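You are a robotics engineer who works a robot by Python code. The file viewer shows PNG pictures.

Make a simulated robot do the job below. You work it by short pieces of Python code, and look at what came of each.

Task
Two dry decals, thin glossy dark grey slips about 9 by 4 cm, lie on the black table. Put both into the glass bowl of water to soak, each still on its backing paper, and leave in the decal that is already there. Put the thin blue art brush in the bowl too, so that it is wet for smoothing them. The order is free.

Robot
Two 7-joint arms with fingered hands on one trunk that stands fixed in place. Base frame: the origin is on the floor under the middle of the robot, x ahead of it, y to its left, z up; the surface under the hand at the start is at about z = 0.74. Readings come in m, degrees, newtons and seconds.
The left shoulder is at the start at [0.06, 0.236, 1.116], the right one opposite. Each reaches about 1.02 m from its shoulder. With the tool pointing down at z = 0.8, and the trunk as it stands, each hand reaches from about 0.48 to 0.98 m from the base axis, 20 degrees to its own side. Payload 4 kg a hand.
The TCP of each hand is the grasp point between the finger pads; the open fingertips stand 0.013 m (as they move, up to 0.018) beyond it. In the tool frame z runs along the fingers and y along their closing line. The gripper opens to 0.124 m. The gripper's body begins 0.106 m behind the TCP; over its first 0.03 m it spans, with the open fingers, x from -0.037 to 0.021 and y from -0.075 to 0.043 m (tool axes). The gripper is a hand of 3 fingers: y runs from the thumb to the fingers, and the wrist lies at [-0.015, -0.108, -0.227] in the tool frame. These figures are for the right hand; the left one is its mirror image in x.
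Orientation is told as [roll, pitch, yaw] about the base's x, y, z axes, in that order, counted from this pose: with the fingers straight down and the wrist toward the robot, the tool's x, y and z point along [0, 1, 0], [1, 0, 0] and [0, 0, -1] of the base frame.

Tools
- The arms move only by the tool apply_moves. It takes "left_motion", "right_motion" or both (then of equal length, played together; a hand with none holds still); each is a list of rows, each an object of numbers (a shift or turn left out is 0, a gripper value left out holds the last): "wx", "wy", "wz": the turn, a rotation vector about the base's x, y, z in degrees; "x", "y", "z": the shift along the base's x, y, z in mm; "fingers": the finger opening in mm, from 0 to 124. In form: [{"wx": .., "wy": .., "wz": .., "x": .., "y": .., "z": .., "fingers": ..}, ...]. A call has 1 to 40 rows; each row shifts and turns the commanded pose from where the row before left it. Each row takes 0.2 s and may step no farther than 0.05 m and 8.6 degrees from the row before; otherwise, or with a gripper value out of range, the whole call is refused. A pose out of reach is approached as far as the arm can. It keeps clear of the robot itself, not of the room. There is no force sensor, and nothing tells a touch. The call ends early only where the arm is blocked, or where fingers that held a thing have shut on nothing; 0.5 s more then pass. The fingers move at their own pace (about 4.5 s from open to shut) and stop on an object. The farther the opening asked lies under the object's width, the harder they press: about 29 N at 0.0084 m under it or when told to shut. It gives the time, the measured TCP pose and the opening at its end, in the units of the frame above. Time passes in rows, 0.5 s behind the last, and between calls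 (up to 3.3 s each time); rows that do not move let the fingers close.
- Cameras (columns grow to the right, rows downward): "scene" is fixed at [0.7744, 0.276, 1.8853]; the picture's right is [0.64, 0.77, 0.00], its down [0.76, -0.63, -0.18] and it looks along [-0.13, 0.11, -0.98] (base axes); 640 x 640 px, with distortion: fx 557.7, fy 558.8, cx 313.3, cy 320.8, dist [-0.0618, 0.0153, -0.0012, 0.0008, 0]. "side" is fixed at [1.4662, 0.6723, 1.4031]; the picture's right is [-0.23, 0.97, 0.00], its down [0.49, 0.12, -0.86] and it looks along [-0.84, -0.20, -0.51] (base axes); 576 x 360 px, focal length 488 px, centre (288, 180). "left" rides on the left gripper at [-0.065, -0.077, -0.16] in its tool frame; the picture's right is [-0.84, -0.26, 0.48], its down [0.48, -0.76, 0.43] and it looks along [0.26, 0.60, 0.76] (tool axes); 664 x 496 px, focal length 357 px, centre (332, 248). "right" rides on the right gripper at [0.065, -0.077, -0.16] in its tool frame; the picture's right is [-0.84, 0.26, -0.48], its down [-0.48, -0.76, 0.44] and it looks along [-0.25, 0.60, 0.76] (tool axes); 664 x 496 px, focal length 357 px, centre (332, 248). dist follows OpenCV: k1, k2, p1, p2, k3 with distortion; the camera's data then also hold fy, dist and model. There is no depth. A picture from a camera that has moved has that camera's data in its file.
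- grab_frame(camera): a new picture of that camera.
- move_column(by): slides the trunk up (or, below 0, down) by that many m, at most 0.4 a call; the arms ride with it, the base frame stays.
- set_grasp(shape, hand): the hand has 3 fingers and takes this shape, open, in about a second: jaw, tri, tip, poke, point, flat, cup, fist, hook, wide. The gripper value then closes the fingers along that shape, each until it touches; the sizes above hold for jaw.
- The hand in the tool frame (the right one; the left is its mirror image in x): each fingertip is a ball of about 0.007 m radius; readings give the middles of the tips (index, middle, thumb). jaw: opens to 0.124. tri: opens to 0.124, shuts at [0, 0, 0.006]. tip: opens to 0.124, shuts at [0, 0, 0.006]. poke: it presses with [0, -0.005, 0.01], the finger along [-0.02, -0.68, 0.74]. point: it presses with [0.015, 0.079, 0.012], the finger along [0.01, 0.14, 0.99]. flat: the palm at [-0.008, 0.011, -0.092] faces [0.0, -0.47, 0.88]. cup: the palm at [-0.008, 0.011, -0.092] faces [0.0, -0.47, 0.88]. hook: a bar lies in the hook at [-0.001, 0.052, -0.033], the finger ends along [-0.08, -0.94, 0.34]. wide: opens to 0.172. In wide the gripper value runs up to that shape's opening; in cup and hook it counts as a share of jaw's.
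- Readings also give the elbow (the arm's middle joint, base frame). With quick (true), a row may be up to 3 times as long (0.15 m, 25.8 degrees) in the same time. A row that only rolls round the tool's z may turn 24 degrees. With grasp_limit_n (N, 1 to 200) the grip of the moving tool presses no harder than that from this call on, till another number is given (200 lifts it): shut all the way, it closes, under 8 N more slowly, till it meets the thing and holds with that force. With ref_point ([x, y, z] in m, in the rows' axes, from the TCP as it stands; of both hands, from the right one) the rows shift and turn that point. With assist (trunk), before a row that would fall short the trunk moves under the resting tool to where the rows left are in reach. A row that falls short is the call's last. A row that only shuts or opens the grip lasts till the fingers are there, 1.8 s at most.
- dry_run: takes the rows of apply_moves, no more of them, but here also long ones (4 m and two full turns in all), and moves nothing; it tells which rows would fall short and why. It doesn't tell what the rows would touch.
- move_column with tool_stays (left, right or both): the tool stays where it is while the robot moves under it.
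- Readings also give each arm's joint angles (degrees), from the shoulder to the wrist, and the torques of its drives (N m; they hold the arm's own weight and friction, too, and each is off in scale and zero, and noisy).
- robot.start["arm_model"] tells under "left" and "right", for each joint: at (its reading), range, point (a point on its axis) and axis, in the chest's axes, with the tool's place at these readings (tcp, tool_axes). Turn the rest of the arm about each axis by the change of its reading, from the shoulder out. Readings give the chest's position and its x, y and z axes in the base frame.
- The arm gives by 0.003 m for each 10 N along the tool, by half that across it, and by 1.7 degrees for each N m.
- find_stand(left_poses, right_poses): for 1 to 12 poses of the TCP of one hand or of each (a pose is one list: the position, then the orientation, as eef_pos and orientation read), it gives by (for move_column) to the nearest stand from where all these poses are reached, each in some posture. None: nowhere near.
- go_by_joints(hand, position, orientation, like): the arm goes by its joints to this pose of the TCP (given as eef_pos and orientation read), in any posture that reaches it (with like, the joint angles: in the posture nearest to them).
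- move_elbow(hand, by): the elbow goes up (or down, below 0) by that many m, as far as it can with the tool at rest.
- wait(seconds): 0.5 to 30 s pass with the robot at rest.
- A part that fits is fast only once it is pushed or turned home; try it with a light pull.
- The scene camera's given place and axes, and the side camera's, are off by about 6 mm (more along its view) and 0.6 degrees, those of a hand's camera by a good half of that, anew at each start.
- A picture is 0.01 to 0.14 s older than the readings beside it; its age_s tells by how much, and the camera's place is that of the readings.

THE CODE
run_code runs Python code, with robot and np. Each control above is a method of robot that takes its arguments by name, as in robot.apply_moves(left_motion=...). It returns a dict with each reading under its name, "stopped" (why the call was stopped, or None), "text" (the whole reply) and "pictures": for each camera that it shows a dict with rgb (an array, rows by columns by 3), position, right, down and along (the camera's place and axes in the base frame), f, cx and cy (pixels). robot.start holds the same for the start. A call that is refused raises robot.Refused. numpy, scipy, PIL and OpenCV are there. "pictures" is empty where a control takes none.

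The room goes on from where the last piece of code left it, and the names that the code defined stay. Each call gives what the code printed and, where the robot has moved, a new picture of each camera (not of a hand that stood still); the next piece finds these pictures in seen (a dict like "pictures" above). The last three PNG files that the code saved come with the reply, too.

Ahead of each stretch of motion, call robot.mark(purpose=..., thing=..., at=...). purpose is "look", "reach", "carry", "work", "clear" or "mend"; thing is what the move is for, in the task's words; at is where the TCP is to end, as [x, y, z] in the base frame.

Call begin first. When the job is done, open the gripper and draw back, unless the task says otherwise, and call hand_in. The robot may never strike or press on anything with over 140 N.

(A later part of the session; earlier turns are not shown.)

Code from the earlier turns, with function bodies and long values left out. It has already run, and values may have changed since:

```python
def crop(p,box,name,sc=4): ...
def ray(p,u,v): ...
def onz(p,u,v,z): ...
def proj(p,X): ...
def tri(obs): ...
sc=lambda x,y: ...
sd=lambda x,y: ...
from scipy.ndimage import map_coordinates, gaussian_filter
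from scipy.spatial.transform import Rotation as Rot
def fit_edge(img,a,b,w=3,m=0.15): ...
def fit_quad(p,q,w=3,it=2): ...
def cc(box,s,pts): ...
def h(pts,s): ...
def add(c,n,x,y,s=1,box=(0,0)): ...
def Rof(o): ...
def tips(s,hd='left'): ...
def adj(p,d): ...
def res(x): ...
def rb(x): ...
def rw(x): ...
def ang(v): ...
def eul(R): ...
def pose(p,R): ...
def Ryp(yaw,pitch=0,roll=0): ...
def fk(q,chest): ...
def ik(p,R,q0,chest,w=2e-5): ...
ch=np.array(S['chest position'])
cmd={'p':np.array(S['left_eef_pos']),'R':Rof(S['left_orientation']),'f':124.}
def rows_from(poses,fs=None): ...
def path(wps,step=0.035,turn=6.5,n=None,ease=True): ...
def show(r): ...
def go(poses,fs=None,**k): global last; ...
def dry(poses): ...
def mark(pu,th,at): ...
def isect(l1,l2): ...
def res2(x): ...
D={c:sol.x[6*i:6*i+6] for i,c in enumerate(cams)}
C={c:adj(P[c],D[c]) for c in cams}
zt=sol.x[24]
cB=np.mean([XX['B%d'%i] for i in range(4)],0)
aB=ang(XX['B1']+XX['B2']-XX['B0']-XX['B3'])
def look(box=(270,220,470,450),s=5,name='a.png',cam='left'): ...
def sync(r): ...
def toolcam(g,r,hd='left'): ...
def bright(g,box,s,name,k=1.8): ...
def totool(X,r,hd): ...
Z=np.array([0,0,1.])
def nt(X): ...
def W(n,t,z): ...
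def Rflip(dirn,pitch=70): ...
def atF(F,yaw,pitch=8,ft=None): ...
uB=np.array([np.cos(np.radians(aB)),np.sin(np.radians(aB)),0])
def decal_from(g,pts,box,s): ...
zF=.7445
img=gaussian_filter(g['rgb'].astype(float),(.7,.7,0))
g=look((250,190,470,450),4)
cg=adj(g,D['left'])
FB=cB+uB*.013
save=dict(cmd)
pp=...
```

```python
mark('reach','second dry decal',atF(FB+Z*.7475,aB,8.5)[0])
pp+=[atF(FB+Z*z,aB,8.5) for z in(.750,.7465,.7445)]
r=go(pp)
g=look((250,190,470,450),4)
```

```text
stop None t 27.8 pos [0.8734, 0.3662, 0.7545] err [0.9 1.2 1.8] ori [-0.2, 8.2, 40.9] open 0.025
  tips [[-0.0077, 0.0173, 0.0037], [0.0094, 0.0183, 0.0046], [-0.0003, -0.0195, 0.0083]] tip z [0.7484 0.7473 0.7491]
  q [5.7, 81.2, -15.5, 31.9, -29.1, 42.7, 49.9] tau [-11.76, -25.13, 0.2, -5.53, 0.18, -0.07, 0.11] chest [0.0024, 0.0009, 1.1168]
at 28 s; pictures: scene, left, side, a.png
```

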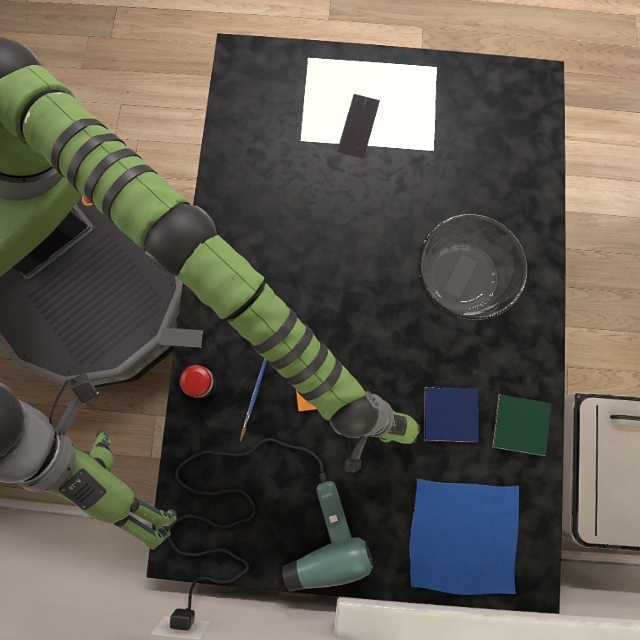

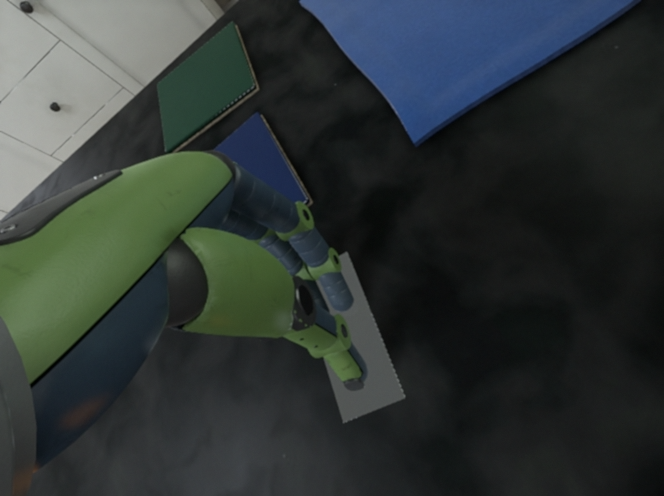

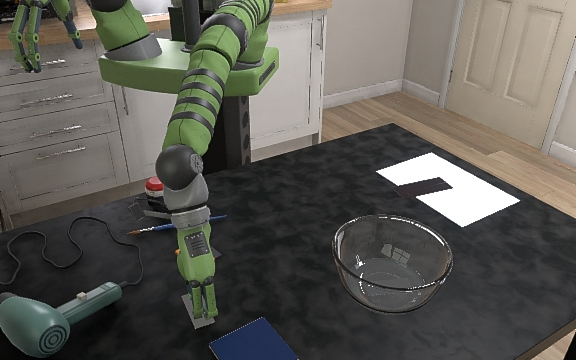

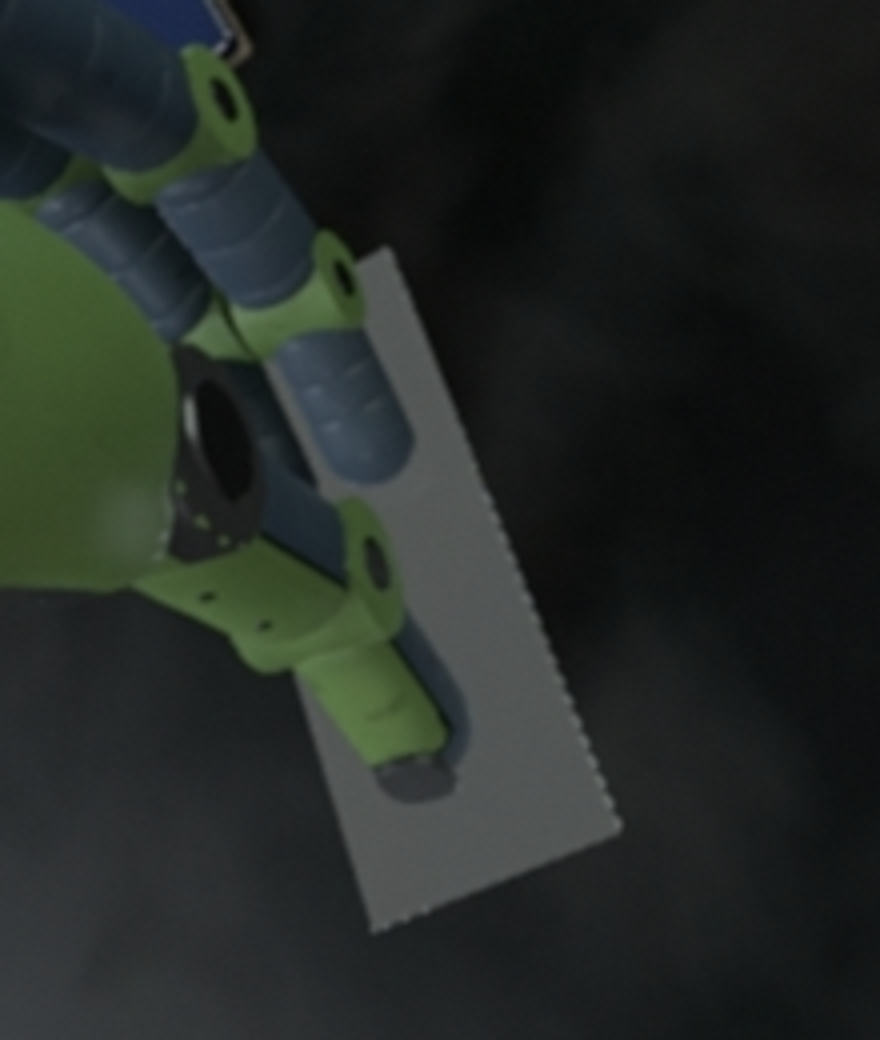

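```python
cB,aB_=decal_from(g,[(372,935),(624,828),(388,244)],(250,190),4)
pp=path([atF(W(.89,-.30,zF),42,8.5),atF(W(.872,-.24,zF),43,8.5),atF(W(.835,-.19,zF),44,8.5),atF(W(.76,-.143,zF),45,8.5),atF(W(.655,-.125,zF),45,8.5),atF(W(.515,-.137,zF),45,9)],step=.021)
d=dry(pp+[atF(W(.46,-.14,zF),45,10),atF(W(.46,-.14,.765),45,10)]);print(len(pp),d)
if d.startswith('every'):
    mark('work','second dry decal',atF(W(.462,-.14,.7475),45,10)[0])
    r=go(pp)
    g=look((250,190,470,450),4)
```

```text
centre [ 0.88   -0.3614  0.7394] 40.189677624899105 0.03713095118869836 0.08838451042098952 fingers [ 0.8936 -0.359   0.7479]
27 every row is in reach
left fingertips at the last pose, as now bent (base frame): [[0.43, 0.219, 0.765], [0.418, 0.232, 0.764], [0.397, 0.198, 0.768]]
stop None t 33.9 pos [0.4498, 0.2536, 0.7564] err [ 1.9 -0.5  3.6] ori [-0.3, 8.5, 44.9] open 0.0242
  tips [[-0.0083, 0.0193, 0.005], [0.0088, 0.0189, 0.0049], [-0.0003, -0.0195, 0.0083]] tip z [0.7486 0.7487 0.7511]
  q [-48.0, 68.7, -54.2, 138.4, -13.1, -20.8, 77.4] tau [-6.42, -14.37, -0.71, 1.3, -0.65, 0.49, -0.04] chest [0.0016, 0.0005, 1.1154]
at 34 s; pictures: scene, left, side, a.png
```

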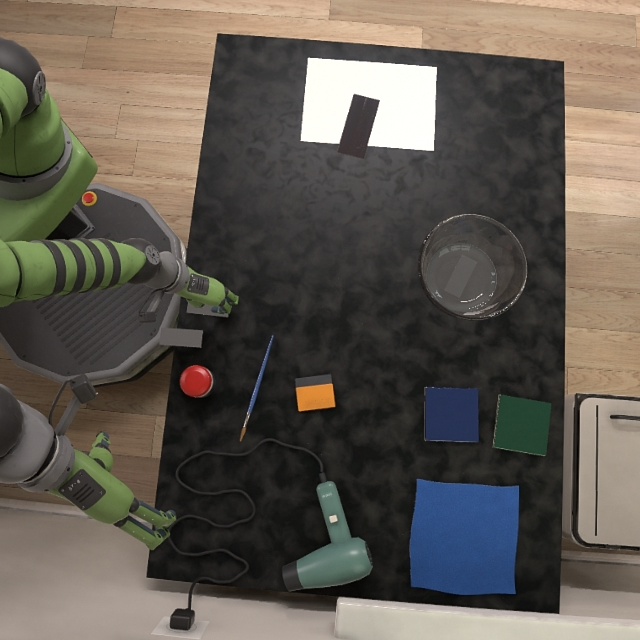

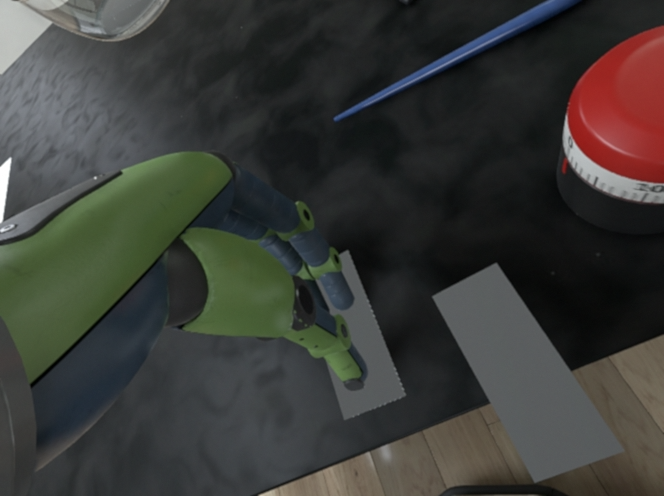

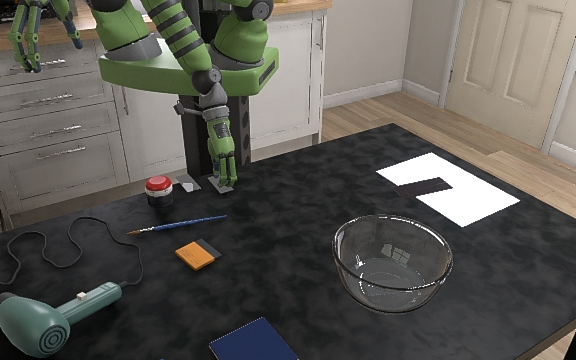

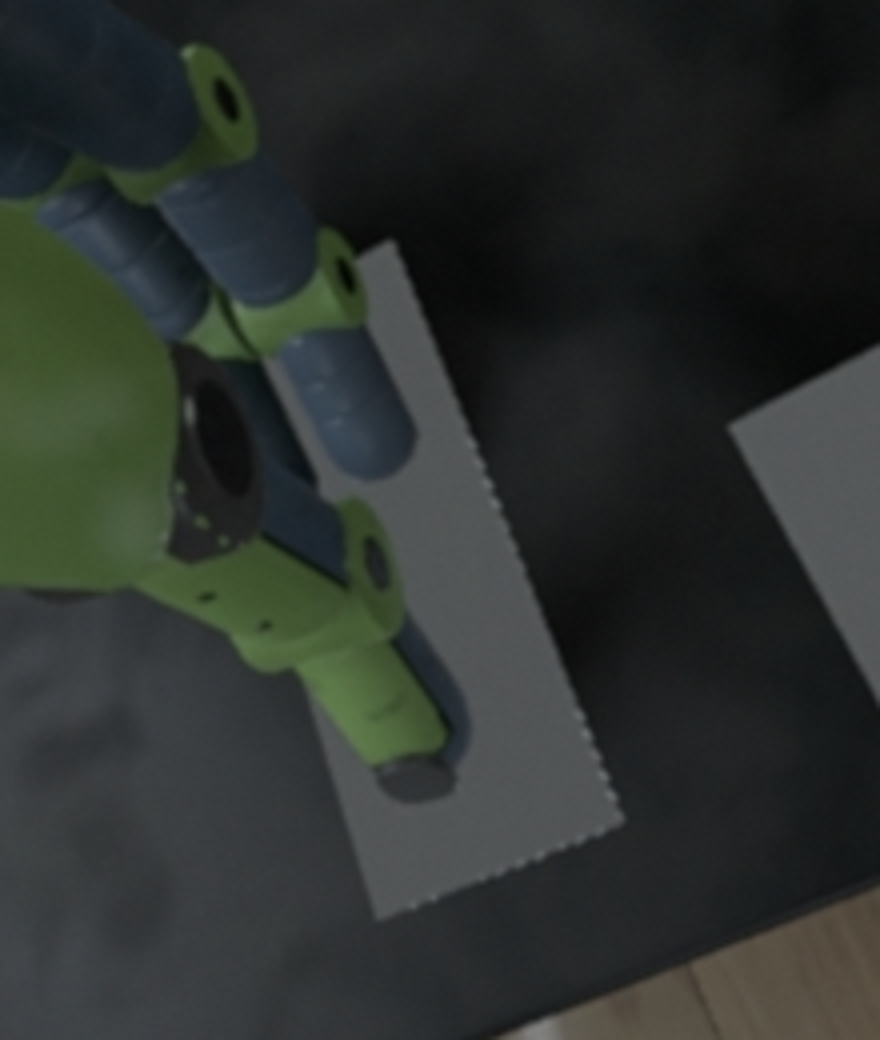

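```python
cB,aB_=decal_from(g,[(377,920),(626,820),(393,237)],(250,190),4)
cg=adj(g,D['left']); img=gaussian_filter(g['rgb'].astype(float),(.7,.7,0))
for a,bb in [((265,491),(370,450)),((400,439),(485,405)),((580,367),(655,337))]:
    o,d=fit_edge(img,a,bb); print(nt(onz(cg,*o,zt)))
qA=fit_quad(g,[(534,483),(432,296),(497,263),(624,452)]);XA_=np.array([nt(onz(cg,*u,zt)) for u in qA]);print(XA_,XA_.mean(0))
qs=fit_quad(seen['scene'],[(160,328),(203,330),(201,347),(158,345)],w=2);print(np.array([nt(onz(C['scene'],*u,zt)) for u in qs]))
pre=[atF(W(.461,-.14,zF),45,10),atF(W(.461,-.14,.765),45,10)]
def flip(p0,R0_,p1,R1,sg,n=24,bump=np.zeros(3)):
    # roll about the hand's own axis, while that axis swings the short way
    ax=np.array([0,.603,.7975]);ax/=np.linalg.norm(ax)
    a0,a1=R0_@ax,R1@ax; w=np.cross(a0,a1); w=w/max(np.linalg.norm(w),1e-9)*np.arccos(np.clip(a0@a1,-1,1))
    tw=Rot.from_matrix((Rot.from_rotvec(w).as_matrix()@R0_).T@R1).as_rotvec()@ax
    tw=tw%(2*np.pi) if sg>0 else tw%(2*np.pi)-2*np.pi
    return [(p0+(p1-p0)*k+bump*np.sin(np.pi*k),Rot.from_rotvec(w*k).as_matrix()@R0_@Rot.from_rotvec(ax*tw*k).as_matrix()) for k in np.linspace(0,1,n+1)[1:]],np.degrees(tw)
for t,dirn in [(-.14,60),(-.14,70),(-.21,50),(-.21,60)]:
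    fl,tw=flip(*pre[-1],W(.385,t-.02,.775),Rflip(dirn),-1,12,W(.01,-.03,.015))
    pp=pre+fl+[(W(.385,t-.012,.74),Rflip(dirn)),(W(.42,t,.74),Rflip(dirn)),(W(.42,t,.80),Rflip(dirn))]
    print(t,dirn,round(tw),dry(pp)[:330])
    q=np.array(last['left_joint angles'])
    for p_,R_ in pp[:-2]: q,e=ik(p_,R_,q,ch)
    print('   ',q.round(0),e,fk(q,ch)[2][[3,5]].ravel())
```

```text
centre [ 0.5025 -0.1393  0.7394] 43.789444621568364 0.03686089141406034 0.08914967635181216 fingers [ 0.5155 -0.1385  0.7487]
[ 0.4405 -0.0999  0.7394]
[ 0.4405 -0.1681  0.7394]
[ 0.4407 -0.2478  0.7394]
[[ 0.408  -0.1927  0.7394]
 [ 0.497  -0.1905  0.7394]
 [ 0.4978 -0.2276  0.7394]
 [ 0.4088 -0.2289  0.7394]] [ 0.4529 -0.21    0.7394]
[[ 0.4006 -0.1931  0.7394]
 [ 0.4955 -0.1904  0.7394]
 [ 0.496  -0.2273  0.7394]
 [ 0.4054 -0.2295  0.7394]]
-0.14 60 -193 every row is in reach
left fingertips at the last pose, as now bent (base frame): [[0.389, 0.2, 0.779], [0.404, 0.192, 0.779], [0.404, 0.21, 0.815]]
    [-74.  84. -34. 131. 125.  -4. 172.] 5.384571858048578e-06 [ 0.1894 -0.1173  1.2525  0.3047  0.0045  0.9187]
-0.14 70 -202 every row is in reach
left fingertips at the last pose, as now bent (base frame): [[0.389, 0.199, 0.779], [0.405, 0.193, 0.779], [0.402, 0.211, 0.815]]
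    [-65.  79. -30. 127. 133. -15. 166.] 2.158027673091497e-06 [ 0.2466 -0.0808  1.2741  0.3337 -0.0061  0.9187]
-0.21 50 -184 every row is in reach
left fingertips at the last pose, as now bent (base frame): [[0.439, 0.152, 0.779], [0.452, 0.141, 0.779], [0.456, 0.159, 0.815]]
    [-72.  83. -33. 125. 114.  -9. 172.] 1.1120017192890356e-05 [ 0.2012 -0.1093  1.261   0.3275 -0.0296  0.9187]
-0.21 60 -193 every row is in reach
left fingertips at the last pose, as now bent (base frame): [[0.438, 0.151, 0.779], [0.453, 0.142, 0.779], [0.454, 0.161, 0.815]]
    [-63.  78. -27. 120. 125. -20. 164.] 2.4633158484812707e-06 [ 0.2555 -0.0736  1.2778  0.3542 -0.045   0.9187]
at 34 s; pictures: scene, side
```

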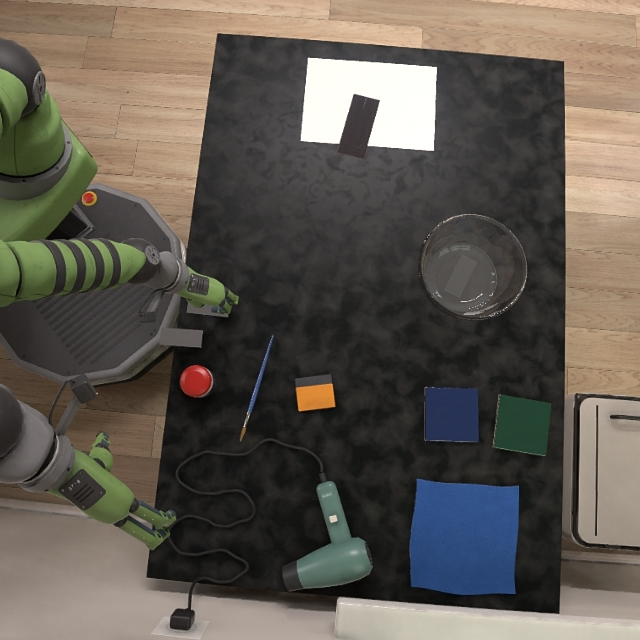

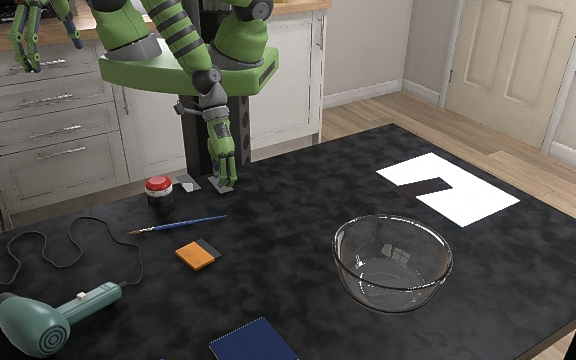

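```python
r=go(path([atF(W(.464,-.141,zF+.0005),46,10)],step=.014))
g=look((250,190,470,450),4)
BW=np.array([.7497,.7013,0])
pre=[atF(W(.4655,-.141,z),46,10) for z in(.75,.765)]
for t,dirn in [(-.14,60),(-.14,70),(-.21,50),(-.21,60)]:
    fl,tw=flip(*pre[-1],W(.385,t-.02,.775),Rflip(dirn),1,12,W(.01,-.03,.015))
    pp=pre+fl+[(W(.385,t-.012,.74),Rflip(dirn)),(W(.42,t,.74),Rflip(dirn)),(W(.42,t,.80),Rflip(dirn))]
    pb=[(W(.6,-.12,.90),Rflip(55,60)),(W(.85,-.06,.95),Rflip(50,45)),(W(.98,-.036,.93),Rflip(45,30)),(W(.98,-.036,.81),Rflip(45,30))]
    print(t,dirn,round(tw),dry(pp+pb)[:330])
    q=np.array(last['left_joint angles'])
    for i,(p_,R_) in enumerate(pp+pb):
        q,e=ik(p_,R_,q,ch)
        if i in(len(pp)-3,len(pp)+3): print('   ',q.round(0),e,fk(q,ch)[2][[3,5]].ravel())
```

```text
stop None t 35.8 pos [0.4182, 0.215, 0.7561] err [ 3.2 -0.1  2.5] ori [-0.6, 9.8, 46.1] open 0.0245
  tips [[-0.0083, 0.0193, 0.005], [0.0088, 0.0189, 0.0049], [-0.0003, -0.0195, 0.0083]] tip z [0.748  0.748  0.7512]
  q [-53.6, 69.0, -50.9, 142.2, -8.2, -19.8, 79.6] tau [-6.59, -14.69, -1.52, 1.17, -0.25, 0.31, 0.02] chest [0.0017, 0.0004, 1.1154]
-0.14 60 168 every row is in reach
left fingertips at the last pose, as now bent (base frame): [[0.704, 0.663, 0.795], [0.716, 0.651, 0.795], [0.735, 0.683, 0.812]]
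    [-71.  82. -32. 131. -75.   9.  10.] 1.2652328952512919e-05 [ 0.2119 -0.1034  1.264   0.3047  0.0045  0.9187]
    [  32.   76.    5.   16.  -21.   85. -164.] 3.623513109884731e-06 [0.3969 0.4505 1.0994 0.7149 0.6425 1.0602]
-0.14 70 159 every row is in reach
left fingertips at the last pose, as now bent (base frame): [[0.704, 0.663, 0.795], [0.716, 0.651, 0.795], [0.735, 0.683, 0.812]]
    [-57.  75. -23. 127. -66.  22.   2.] 3.710657856491476e-06 [ 0.2866 -0.0461  1.2871  0.3337 -0.0061  0.9187]
    [  32.   76.    4.   16.  -19.   85. -164.] 3.6304201868670023e-06 [0.3971 0.4503 1.0995 0.7149 0.6425 1.0602]
-0.21 50 177 every row is in reach
left fingertips at the last pose, as now bent (base frame): [[0.704, 0.663, 0.795], [0.716, 0.651, 0.795], [0.735, 0.682, 0.812]]
    [-67.  79. -29. 125. -78.  15.   2.] 9.526855456599218e-06 [ 0.2315 -0.089   1.2747  0.3275 -0.0295  0.9187]
    [  32.   76.    4.   16.  -20.   85. -164.] 3.627320345468834e-06 [0.3971 0.4503 1.0995 0.7149 0.6425 1.0602]
-0.21 60 168 every row is in reach
left fingertips at the last pose, as now bent (base frame): [[0.704, 0.663, 0.795], [0.716, 0.651, 0.795], [0.735, 0.682, 0.812]]
    [-57.  76. -21. 120. -66.  26.  -7.] 3.0483419759975456e-06 [ 0.2876 -0.0458  1.2862  0.3542 -0.045   0.9187]
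    [  32.   76.    4.   16.  -20.   85. -164.] 3.644130261838994e-06 [0.3971 0.4503 1.0995 0.7149 0.6425 1.0602]
at 36 s; pictures: scene, left, side, a.png
```

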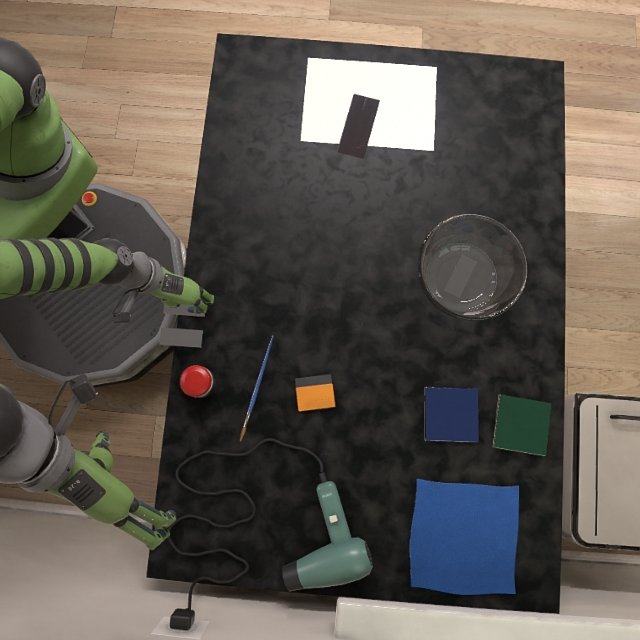

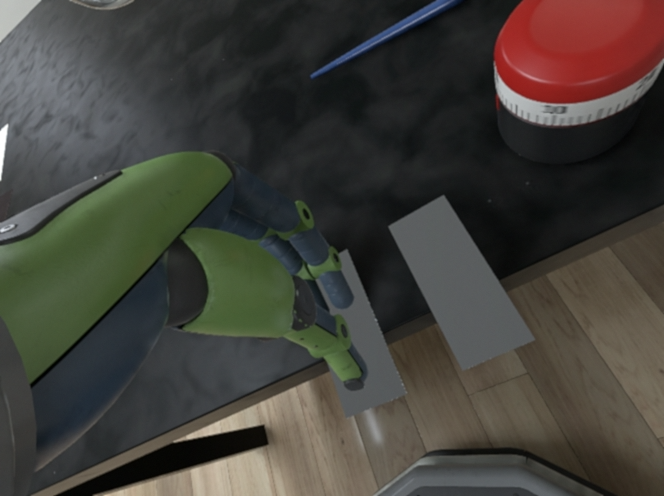

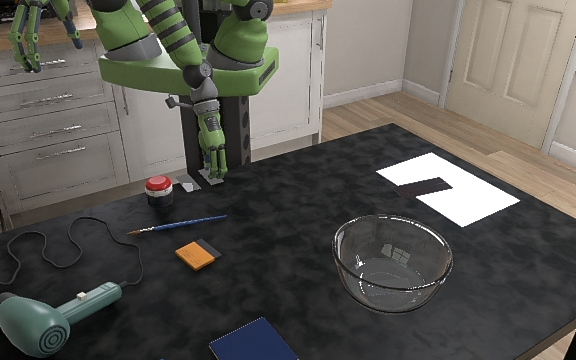

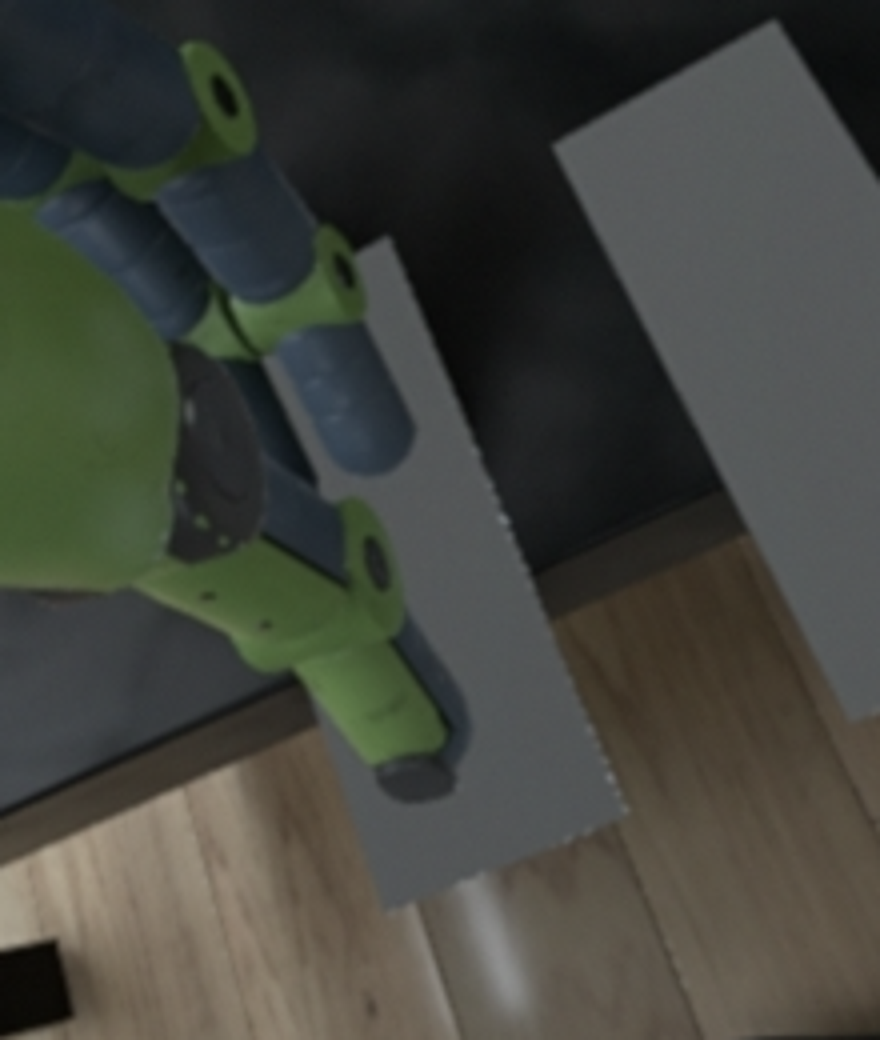

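```python
cB,aB_=decal_from(g,[(386,912),(627,815),(390,235)],(250,190),4)
cg=adj(g,D['left']);print([nt(onz(cg,*u,zt)) for u in cc((250,190),4,[(532,574),(300,682)])])
HK=np.array([[0,-.0195,.008],[0,-.008,-.019],[-.0085,.019,.005],[.0085,.019,.005],[-.01,.033,-.014],[.012,.042,-.005],[-.012,.05,-.04],[.015,.062,-.035],[0,.04,-.09],[-.07,-.08,-.16]])
def clear(pp):
    out=[]
    for p_,R_ in pp:
        K=np.array([nt(x) for x in p_+HK@R_.T])
        d=np.hypot(np.maximum(.407-K[:,0],0),K[:,2]-.74)-.01
        dt=np.hypot(np.maximum(np.hypot(K[:,0]-.507,K[:,1]+.299)-.035,0),np.maximum(K[:,2]-.805,0))-.012
        out.append((round(d.min()*1000),round(dt.min()*1000)))
    return out
pre=[atF(W(.4655,-.141,z),46,10) for z in(.75,.765)]
dB=58
fl,tw=flip(*pre[-1],W(.385,-.155,.768),Rflip(dB),1,22,W(.008,-.03,.025))
pp=pre+fl+[(W(.382,-.152,.755),Rflip(dB)),(W(.382,-.151,.745),Rflip(dB)),(W(.383,-.151,.742),Rflip(dB))]
cl=clear(pp);print(cl); d=dry(pp);print(d)
if d.startswith('every') and min(c[0] for c in cl[1:])>8:
    mark('reach','second dry decal',W(.417,-.142,.742))
    r=go(pp,28)
    g=look((250,190,520,450),4)
```

```text
centre [ 0.4515 -0.1447  0.7394] 45.0887037268589 0.03582851104398885 0.08878195178896771 fingers [ 0.4657 -0.1431  0.748 ]
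[array([ 0.4396, -0.1631,  0.7394]), array([ 0.4394, -0.1251,  0.7394])]
[(0, 100), (15, 100), (18, 86), (21, 74), (23, 62), (25, 53), (27, 45), (28, 39), (29, 37), (29, 30), (29, 27), (29, 27), (28, 31), (27, 37), (25, 46), (22, 56), (17, 68), (12, 80), (7, 92), (5, 101), (8, 111), (11, 121), (11, 128), (13, 135), (15, 139), (13, 140), (10, 139)]
every row is in reach
left fingertips at the last pose, as now bent (base frame): [[0.371, 0.166, 0.721], [0.385, 0.157, 0.721], [0.386, 0.176, 0.757]]
at 36 s; pictures: scene, side
```

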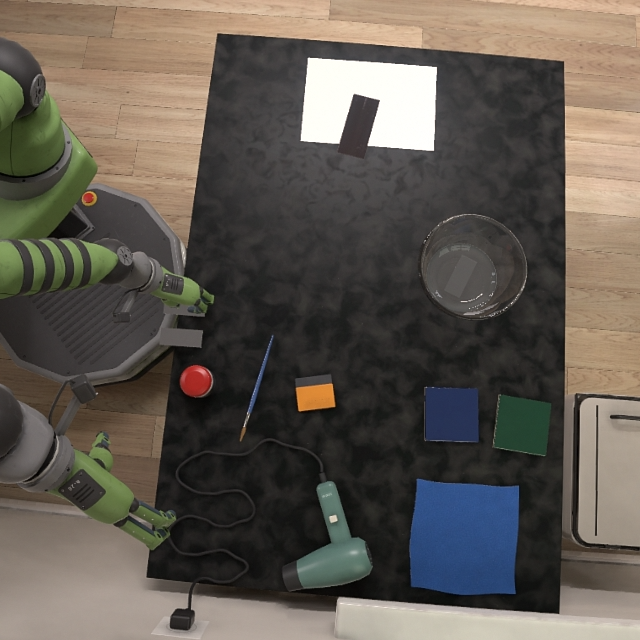

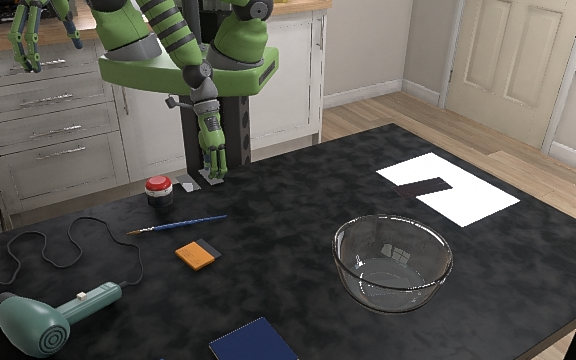

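```python
fl,tw=flip(*pre[-1],W(.38,-.158,.792),Rflip(dB),1,22,W(.008,-.025,.025))
pp=pre+fl+[(W(.376,-.156,.772),Rflip(dB)),(W(.376,-.155,.752),Rflip(dB)),(W(.382,-.154,.743),Rflip(dB)),(W(.388,-.152,.742),Rflip(dB))]
cl=clear(pp);print(cl); d=dry(pp);print(d)
if d.startswith('every') and min(c[0] for c in cl[1:-2])>12:
    mark('reach','second dry decal',W(.417,-.145,.742))
    r=go(pp,[None]*4+[28]*(len(pp)-4))
    g=look((250,190,520,450),4)
```

```text
[(0, 100), (15, 100), (19, 87), (23, 75), (26, 64), (29, 55), (32, 48), (35, 43), (37, 41), (38, 35), (39, 31), (40, 31), (40, 35), (40, 41), (39, 50), (37, 61), (34, 72), (30, 84), (26, 96), (24, 104), (24, 114), (27, 123), (31, 130), (32, 136), (23, 140), (22, 141), (12, 138), (8, 135)]
every row is in reach
left fingertips at the last pose, as now bent (base frame): [[0.375, 0.169, 0.721], [0.389, 0.16, 0.721], [0.39, 0.179, 0.757]]
stop None t 42.4 pos [0.3821, 0.1661, 0.7402] err [ 0.3 -0.8 -1.8] ori [-0.4, 69.9, -122.1] open 0.0284
  tips [[-0.007, 0.0207, 0.0051], [0.009, 0.0207, 0.006], [-0.0003, -0.0219, 0.0083]] tip z [0.719  0.7187 0.7579]
  q [-66.6, 79.4, -28.8, 132.0, -88.4, 13.4, 19.9] tau [-4.82, -18.79, -3.51, 0.95, -0.01, 0.57, 0.07] chest [0.0016, -0.0, 1.1156]
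at 42 s; pictures: scene, left, side, a.png
```

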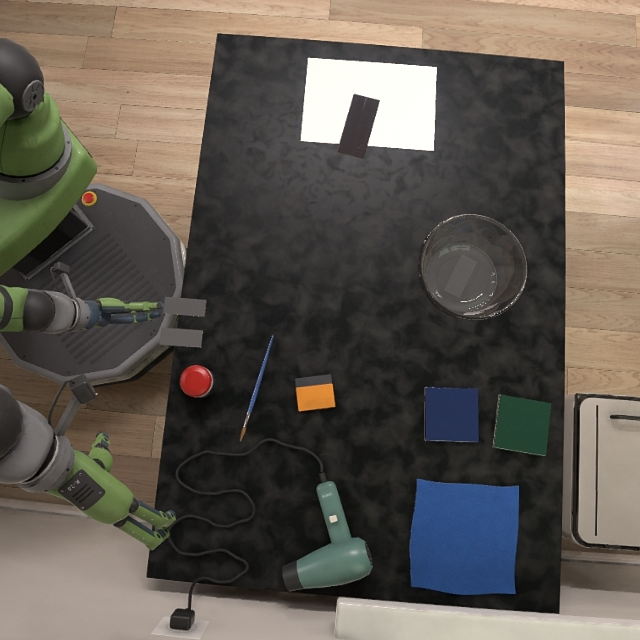

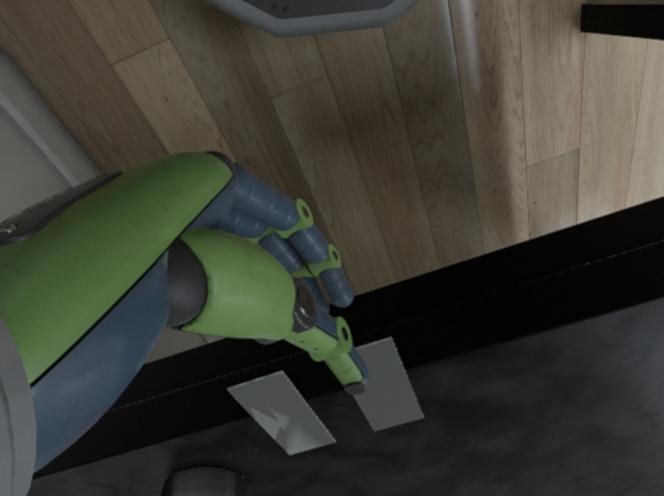

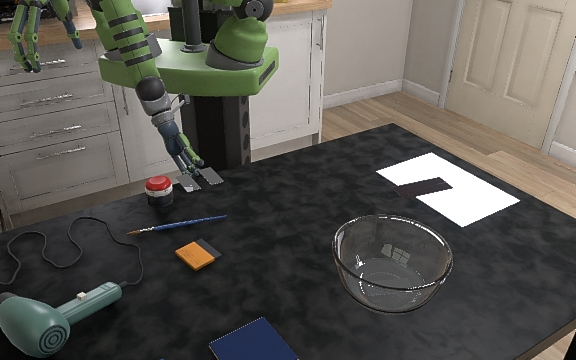

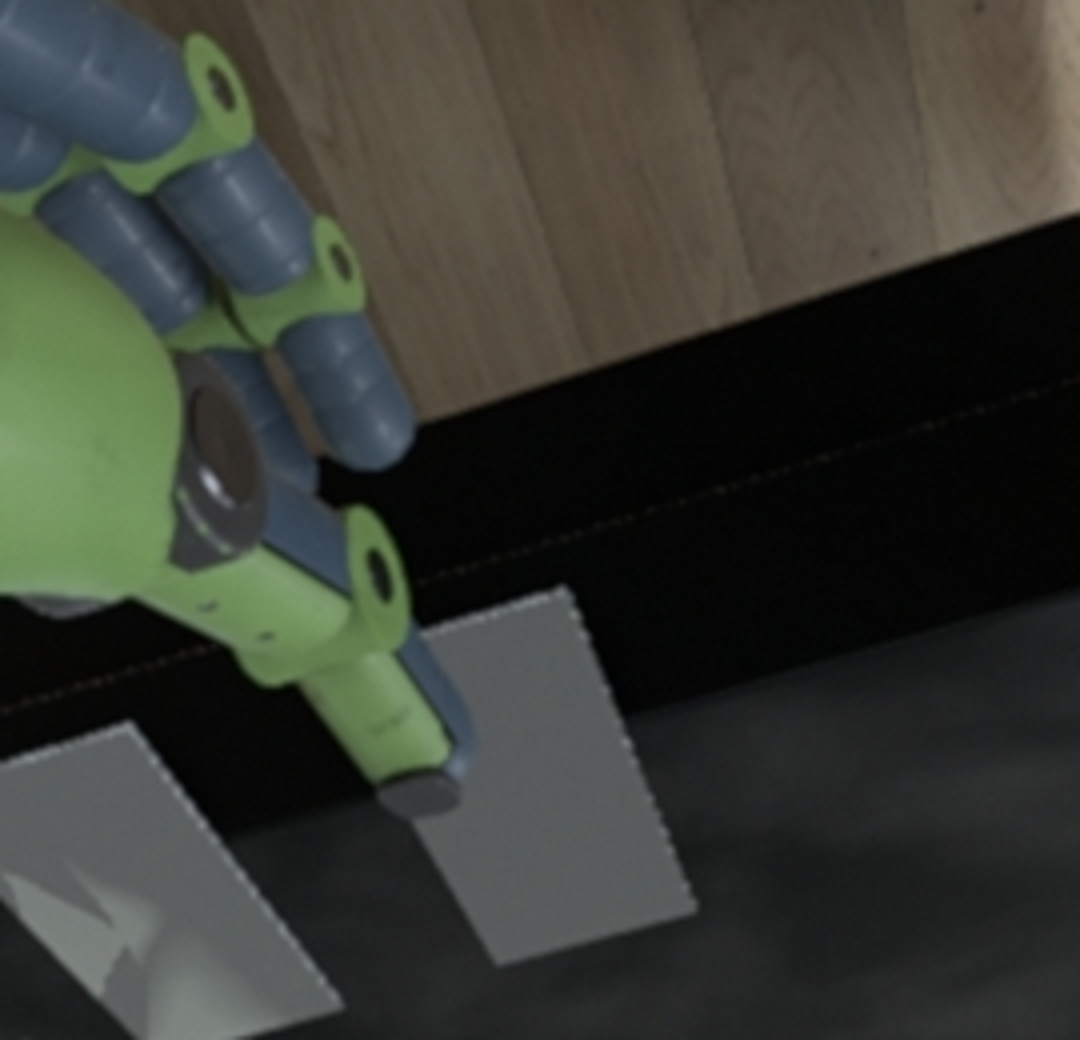

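```python
cg=adj(g,D['left'])
print([nt(onz(cg,*u,zt)) for u in cc((250,190),4,[(567,584),(699,909),(499,967),(130,719),(345,1007),(625,716)])])
FC=np.array([.0005,.007,.005])
def pinch(n,t,z,dirn,pitch=70):
    R=Rflip(dirn,pitch); p_=W(n,t,0)-R@FC; p_[2]=z; return (p_,R)
r=go(path([pinch(.4215,-.1445,.7442,dB)],step=.012))
print([nt(x) for x in tips(r)])
g=look((250,190,520,470),4)
```

```text
[array([ 0.4081, -0.1254,  0.7394]), array([ 0.4984, -0.1247,  0.7394]), array([ 0.4999, -0.1614,  0.7394]), array([ 0.4089, -0.1914,  0.7394]), array([ 0.4996, -0.1903,  0.7394]), array([ 0.4403, -0.1245,  0.7394])]
stop None t 43.7 pos [0.4006, 0.1938, 0.7422] err [ 2.  -0.4 -2. ] ori [-0.4, 69.9, -122.1] open 0.0284
  tips [[-0.007, 0.0207, 0.0051], [0.009, 0.0207, 0.006], [-0.0003, -0.0219, 0.0083]] tip z [0.721  0.7207 0.7599]
  q [-62.7, 78.8, -31.2, 133.0, -102.8, 13.7, 29.7] tau [-5.39, -19.14, -3.64, 1.59, 0.01, 0.69, 0.06] chest [0.0017, 0.0001, 1.1157]
[array([ 0.4164, -0.1399,  0.721 ]), array([ 0.4209, -0.1553,  0.7207]), array([ 0.4352, -0.1425,  0.7599])]
at 44 s; pictures: scene, left, side, a.png
```

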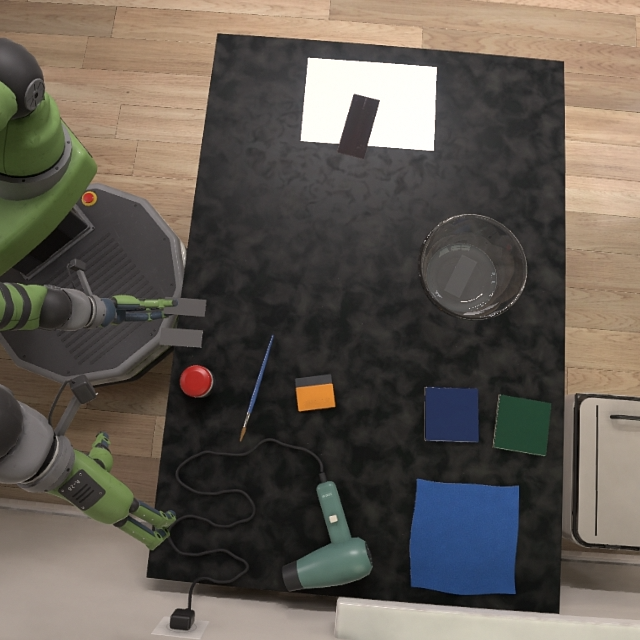

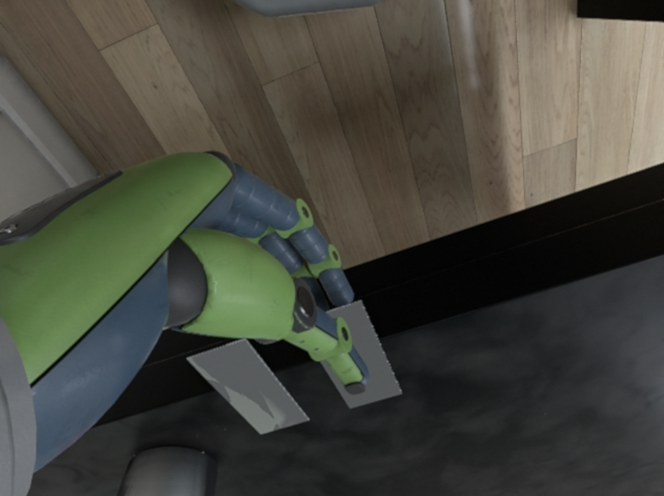

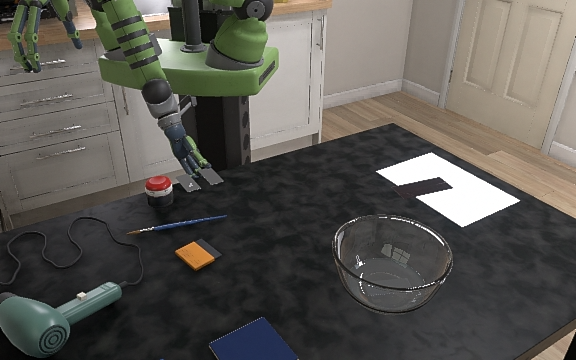

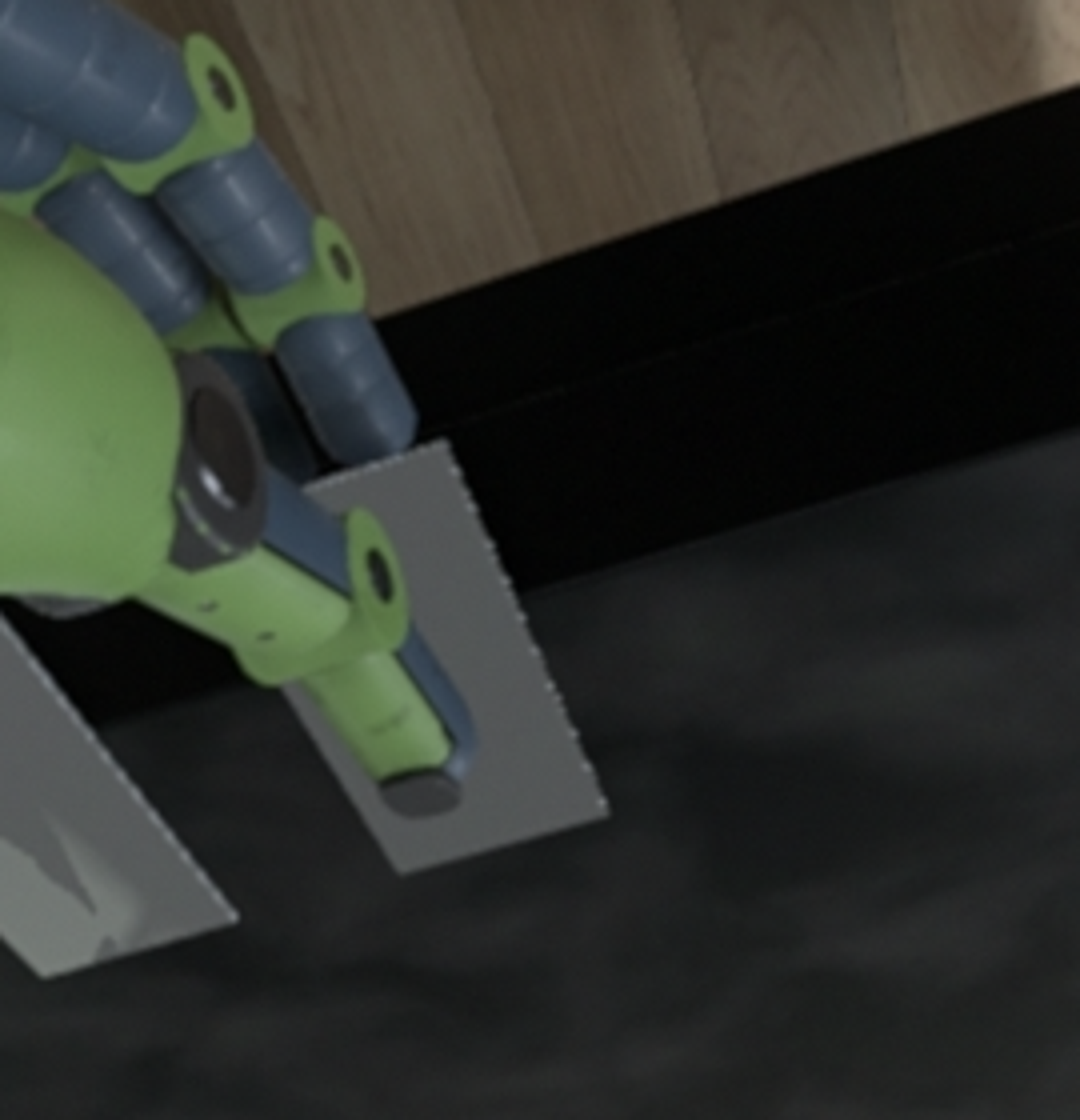

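```python
ps=pinch(.4215,-.1418,.7449,dB)
r=go([ps]*3,[0,0,0],grasp_limit_n=8)
print([nt(x) for x in tips(r)])
g=look((250,190,520,470),4); _=look((150,120,250,210),10,'b.png','side')
```

```text
stop None t 44.8 pos [0.3983, 0.1954, 0.7428] err [ 1.6 -0.7 -2.1] ori [-0.4, 69.9, -122.1] open 0.0031
  tips [[-0.0079, 0.0058, 0.0052], [0.0093, 0.0068, 0.005], [0.0001, -0.0098, 0.0082]] tip z [0.7356 0.7347 0.7492]
  q [-62.1, 78.4, -30.7, 133.5, -104.2, 14.7, 30.9] tau [-5.68, -18.64, -3.2, 1.32, 0.11, 0.55, -0.02] chest [0.0017, 0.0001, 1.1157]
[array([ 0.4208, -0.1351,  0.7356]), array([ 0.4242, -0.152 ,  0.7347]), array([ 0.4306, -0.141 ,  0.7492])]
at 45 s; pictures: scene, left, side, a.png, b.png
```

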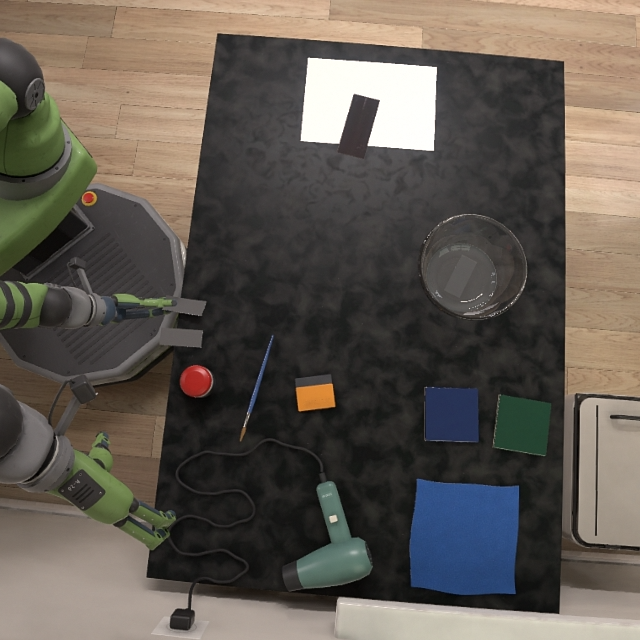

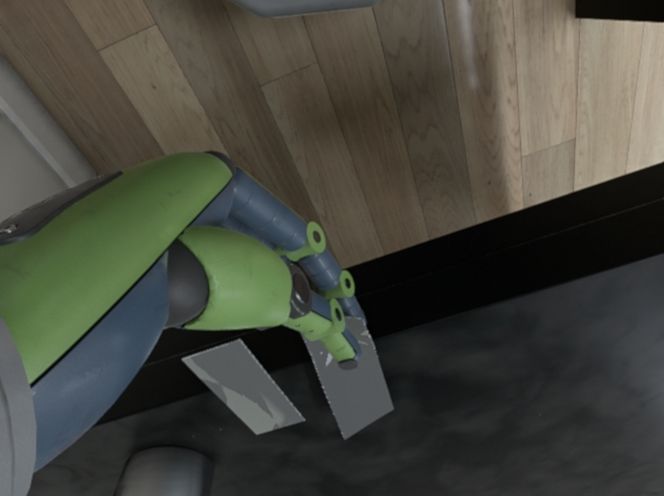

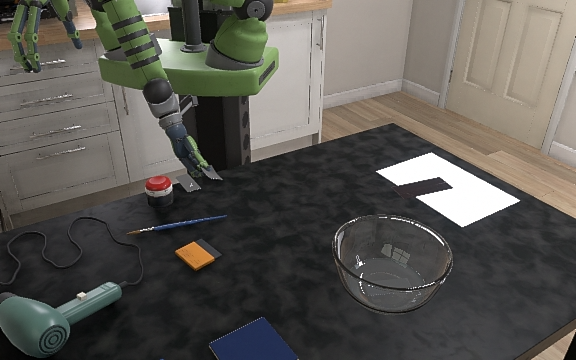

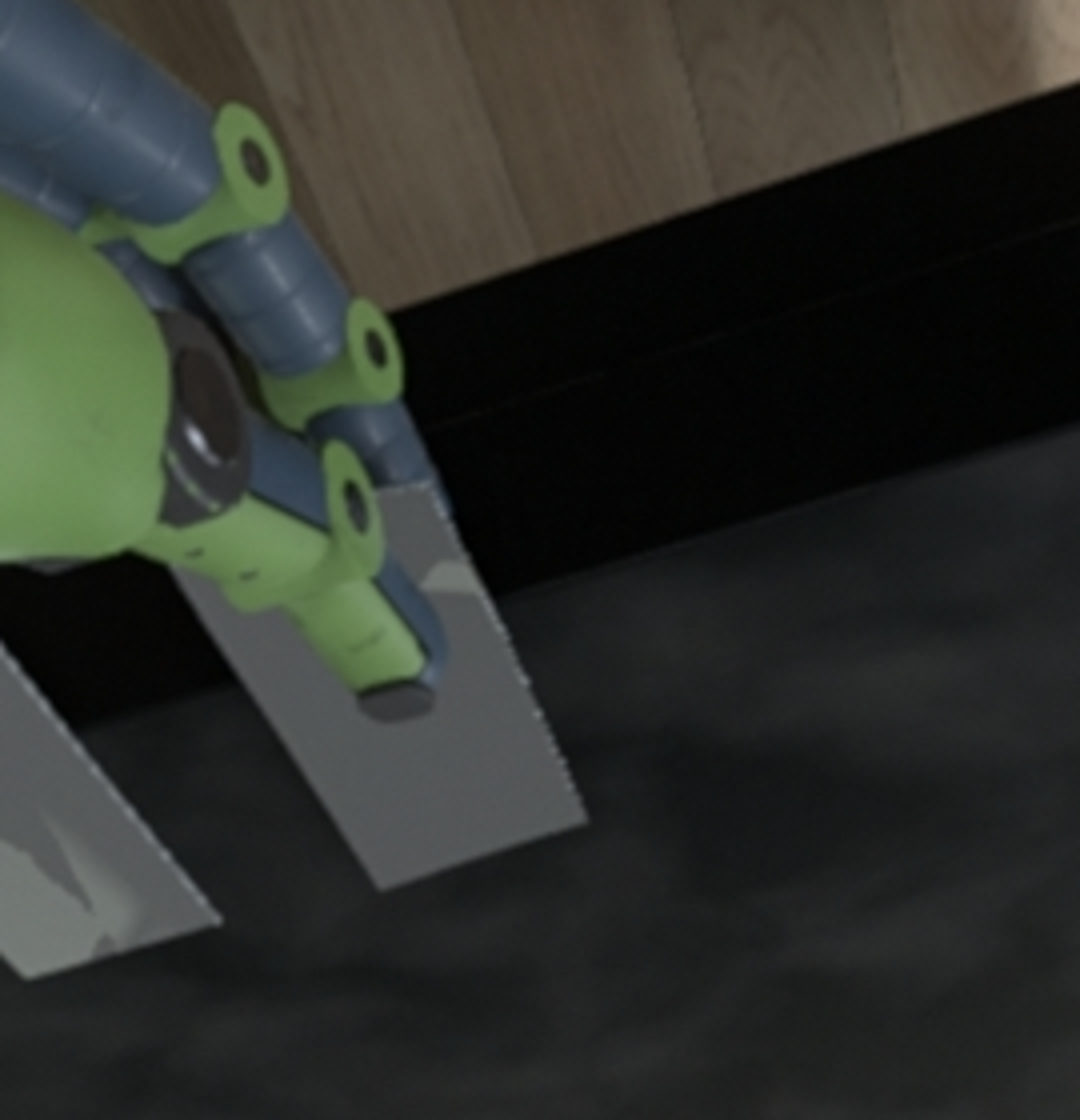

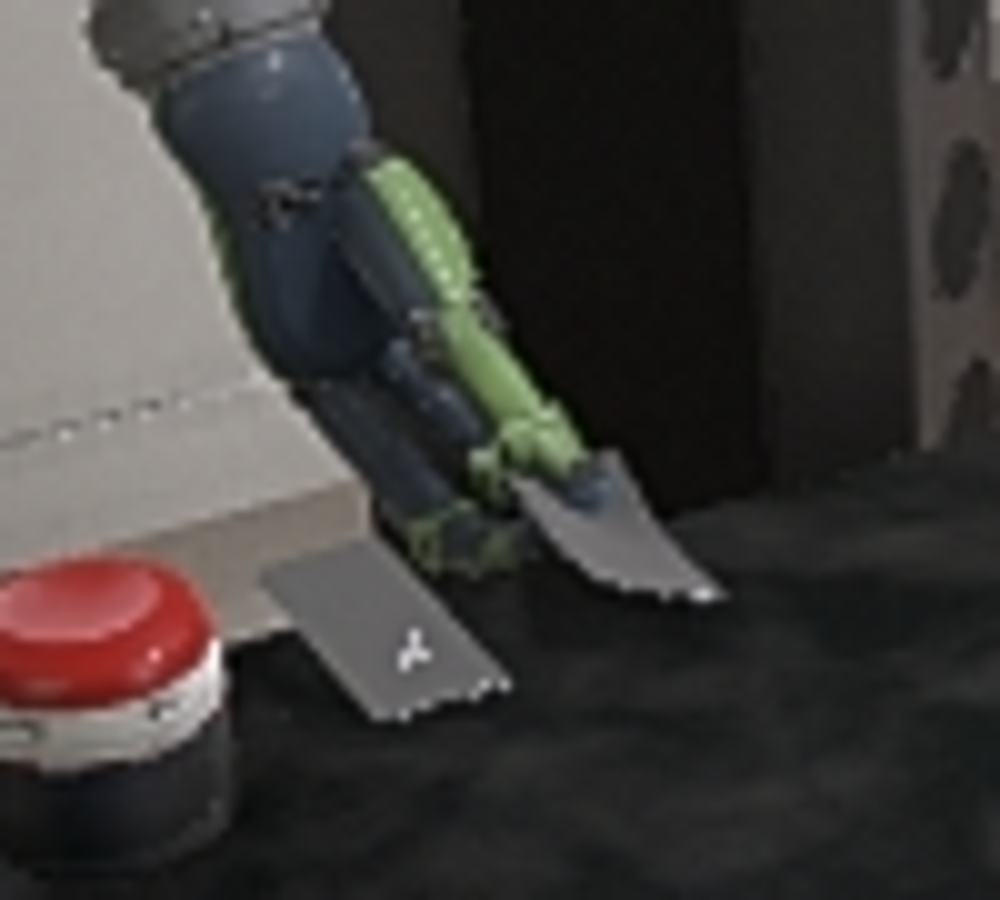

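```python
bw=nt(BW);print(bw)
pp=path([(cmd['p']+Z*.03,Rflip(dB)),(W(.45,-.138,.825),Rflip(dB-2)),(W(.6,-.11,.88),Rflip(50,64)),(W(.82,-.04,.915),Rflip(40,52)),(W(.975,-.027,.905),Rflip(35,45))],step=.033)
d=dry(pp);print(len(pp),d,clear(pp)[:10])
if d.startswith('every'):
    mark('carry','second dry decal',W(1.02,-.035,.81))
    r=go(pp)
    g=look((230,180,500,460),4); _=look((300,100,480,330),5,'b.png','side'); _=look((380,180,550,340),6,'c.png','scene')
```

```text
[ 1.026  -0.0342  0.    ]
22 every row is in reach
left fingertips at the last pose, as now bent (base frame): [[0.705, 0.68, 0.898], [0.717, 0.664, 0.898], [0.719, 0.677, 0.906]] [(-7, 125), (-6, 125), (20, 120), (33, 115), (49, 110), (62, 109), (73, 110), (83, 118), (91, 133), (100, 152)]
stop None t 50.9 pos [0.7094, 0.6706, 0.9044] err [ 0.9  0.3 -0.6] ori [0.0, 45.0, -144.9] open 0.0001
  tips [[-0.0092, 0.0026, 0.0055], [0.0083, 0.0021, 0.0051], [0.0012, -0.0092, 0.007]] tip z [0.8987 0.8993 0.906 ]
  q [3.3, 59.0, -59.5, 63.6, -141.7, -56.9, -16.9] tau [-10.45, -25.2, -5.17, -6.18, -0.08, 0.26, 0.06] chest [0.0039, 0.0019, 1.1154]
at 51 s; pictures: scene, left, side, a.png, b.png, c.png
```

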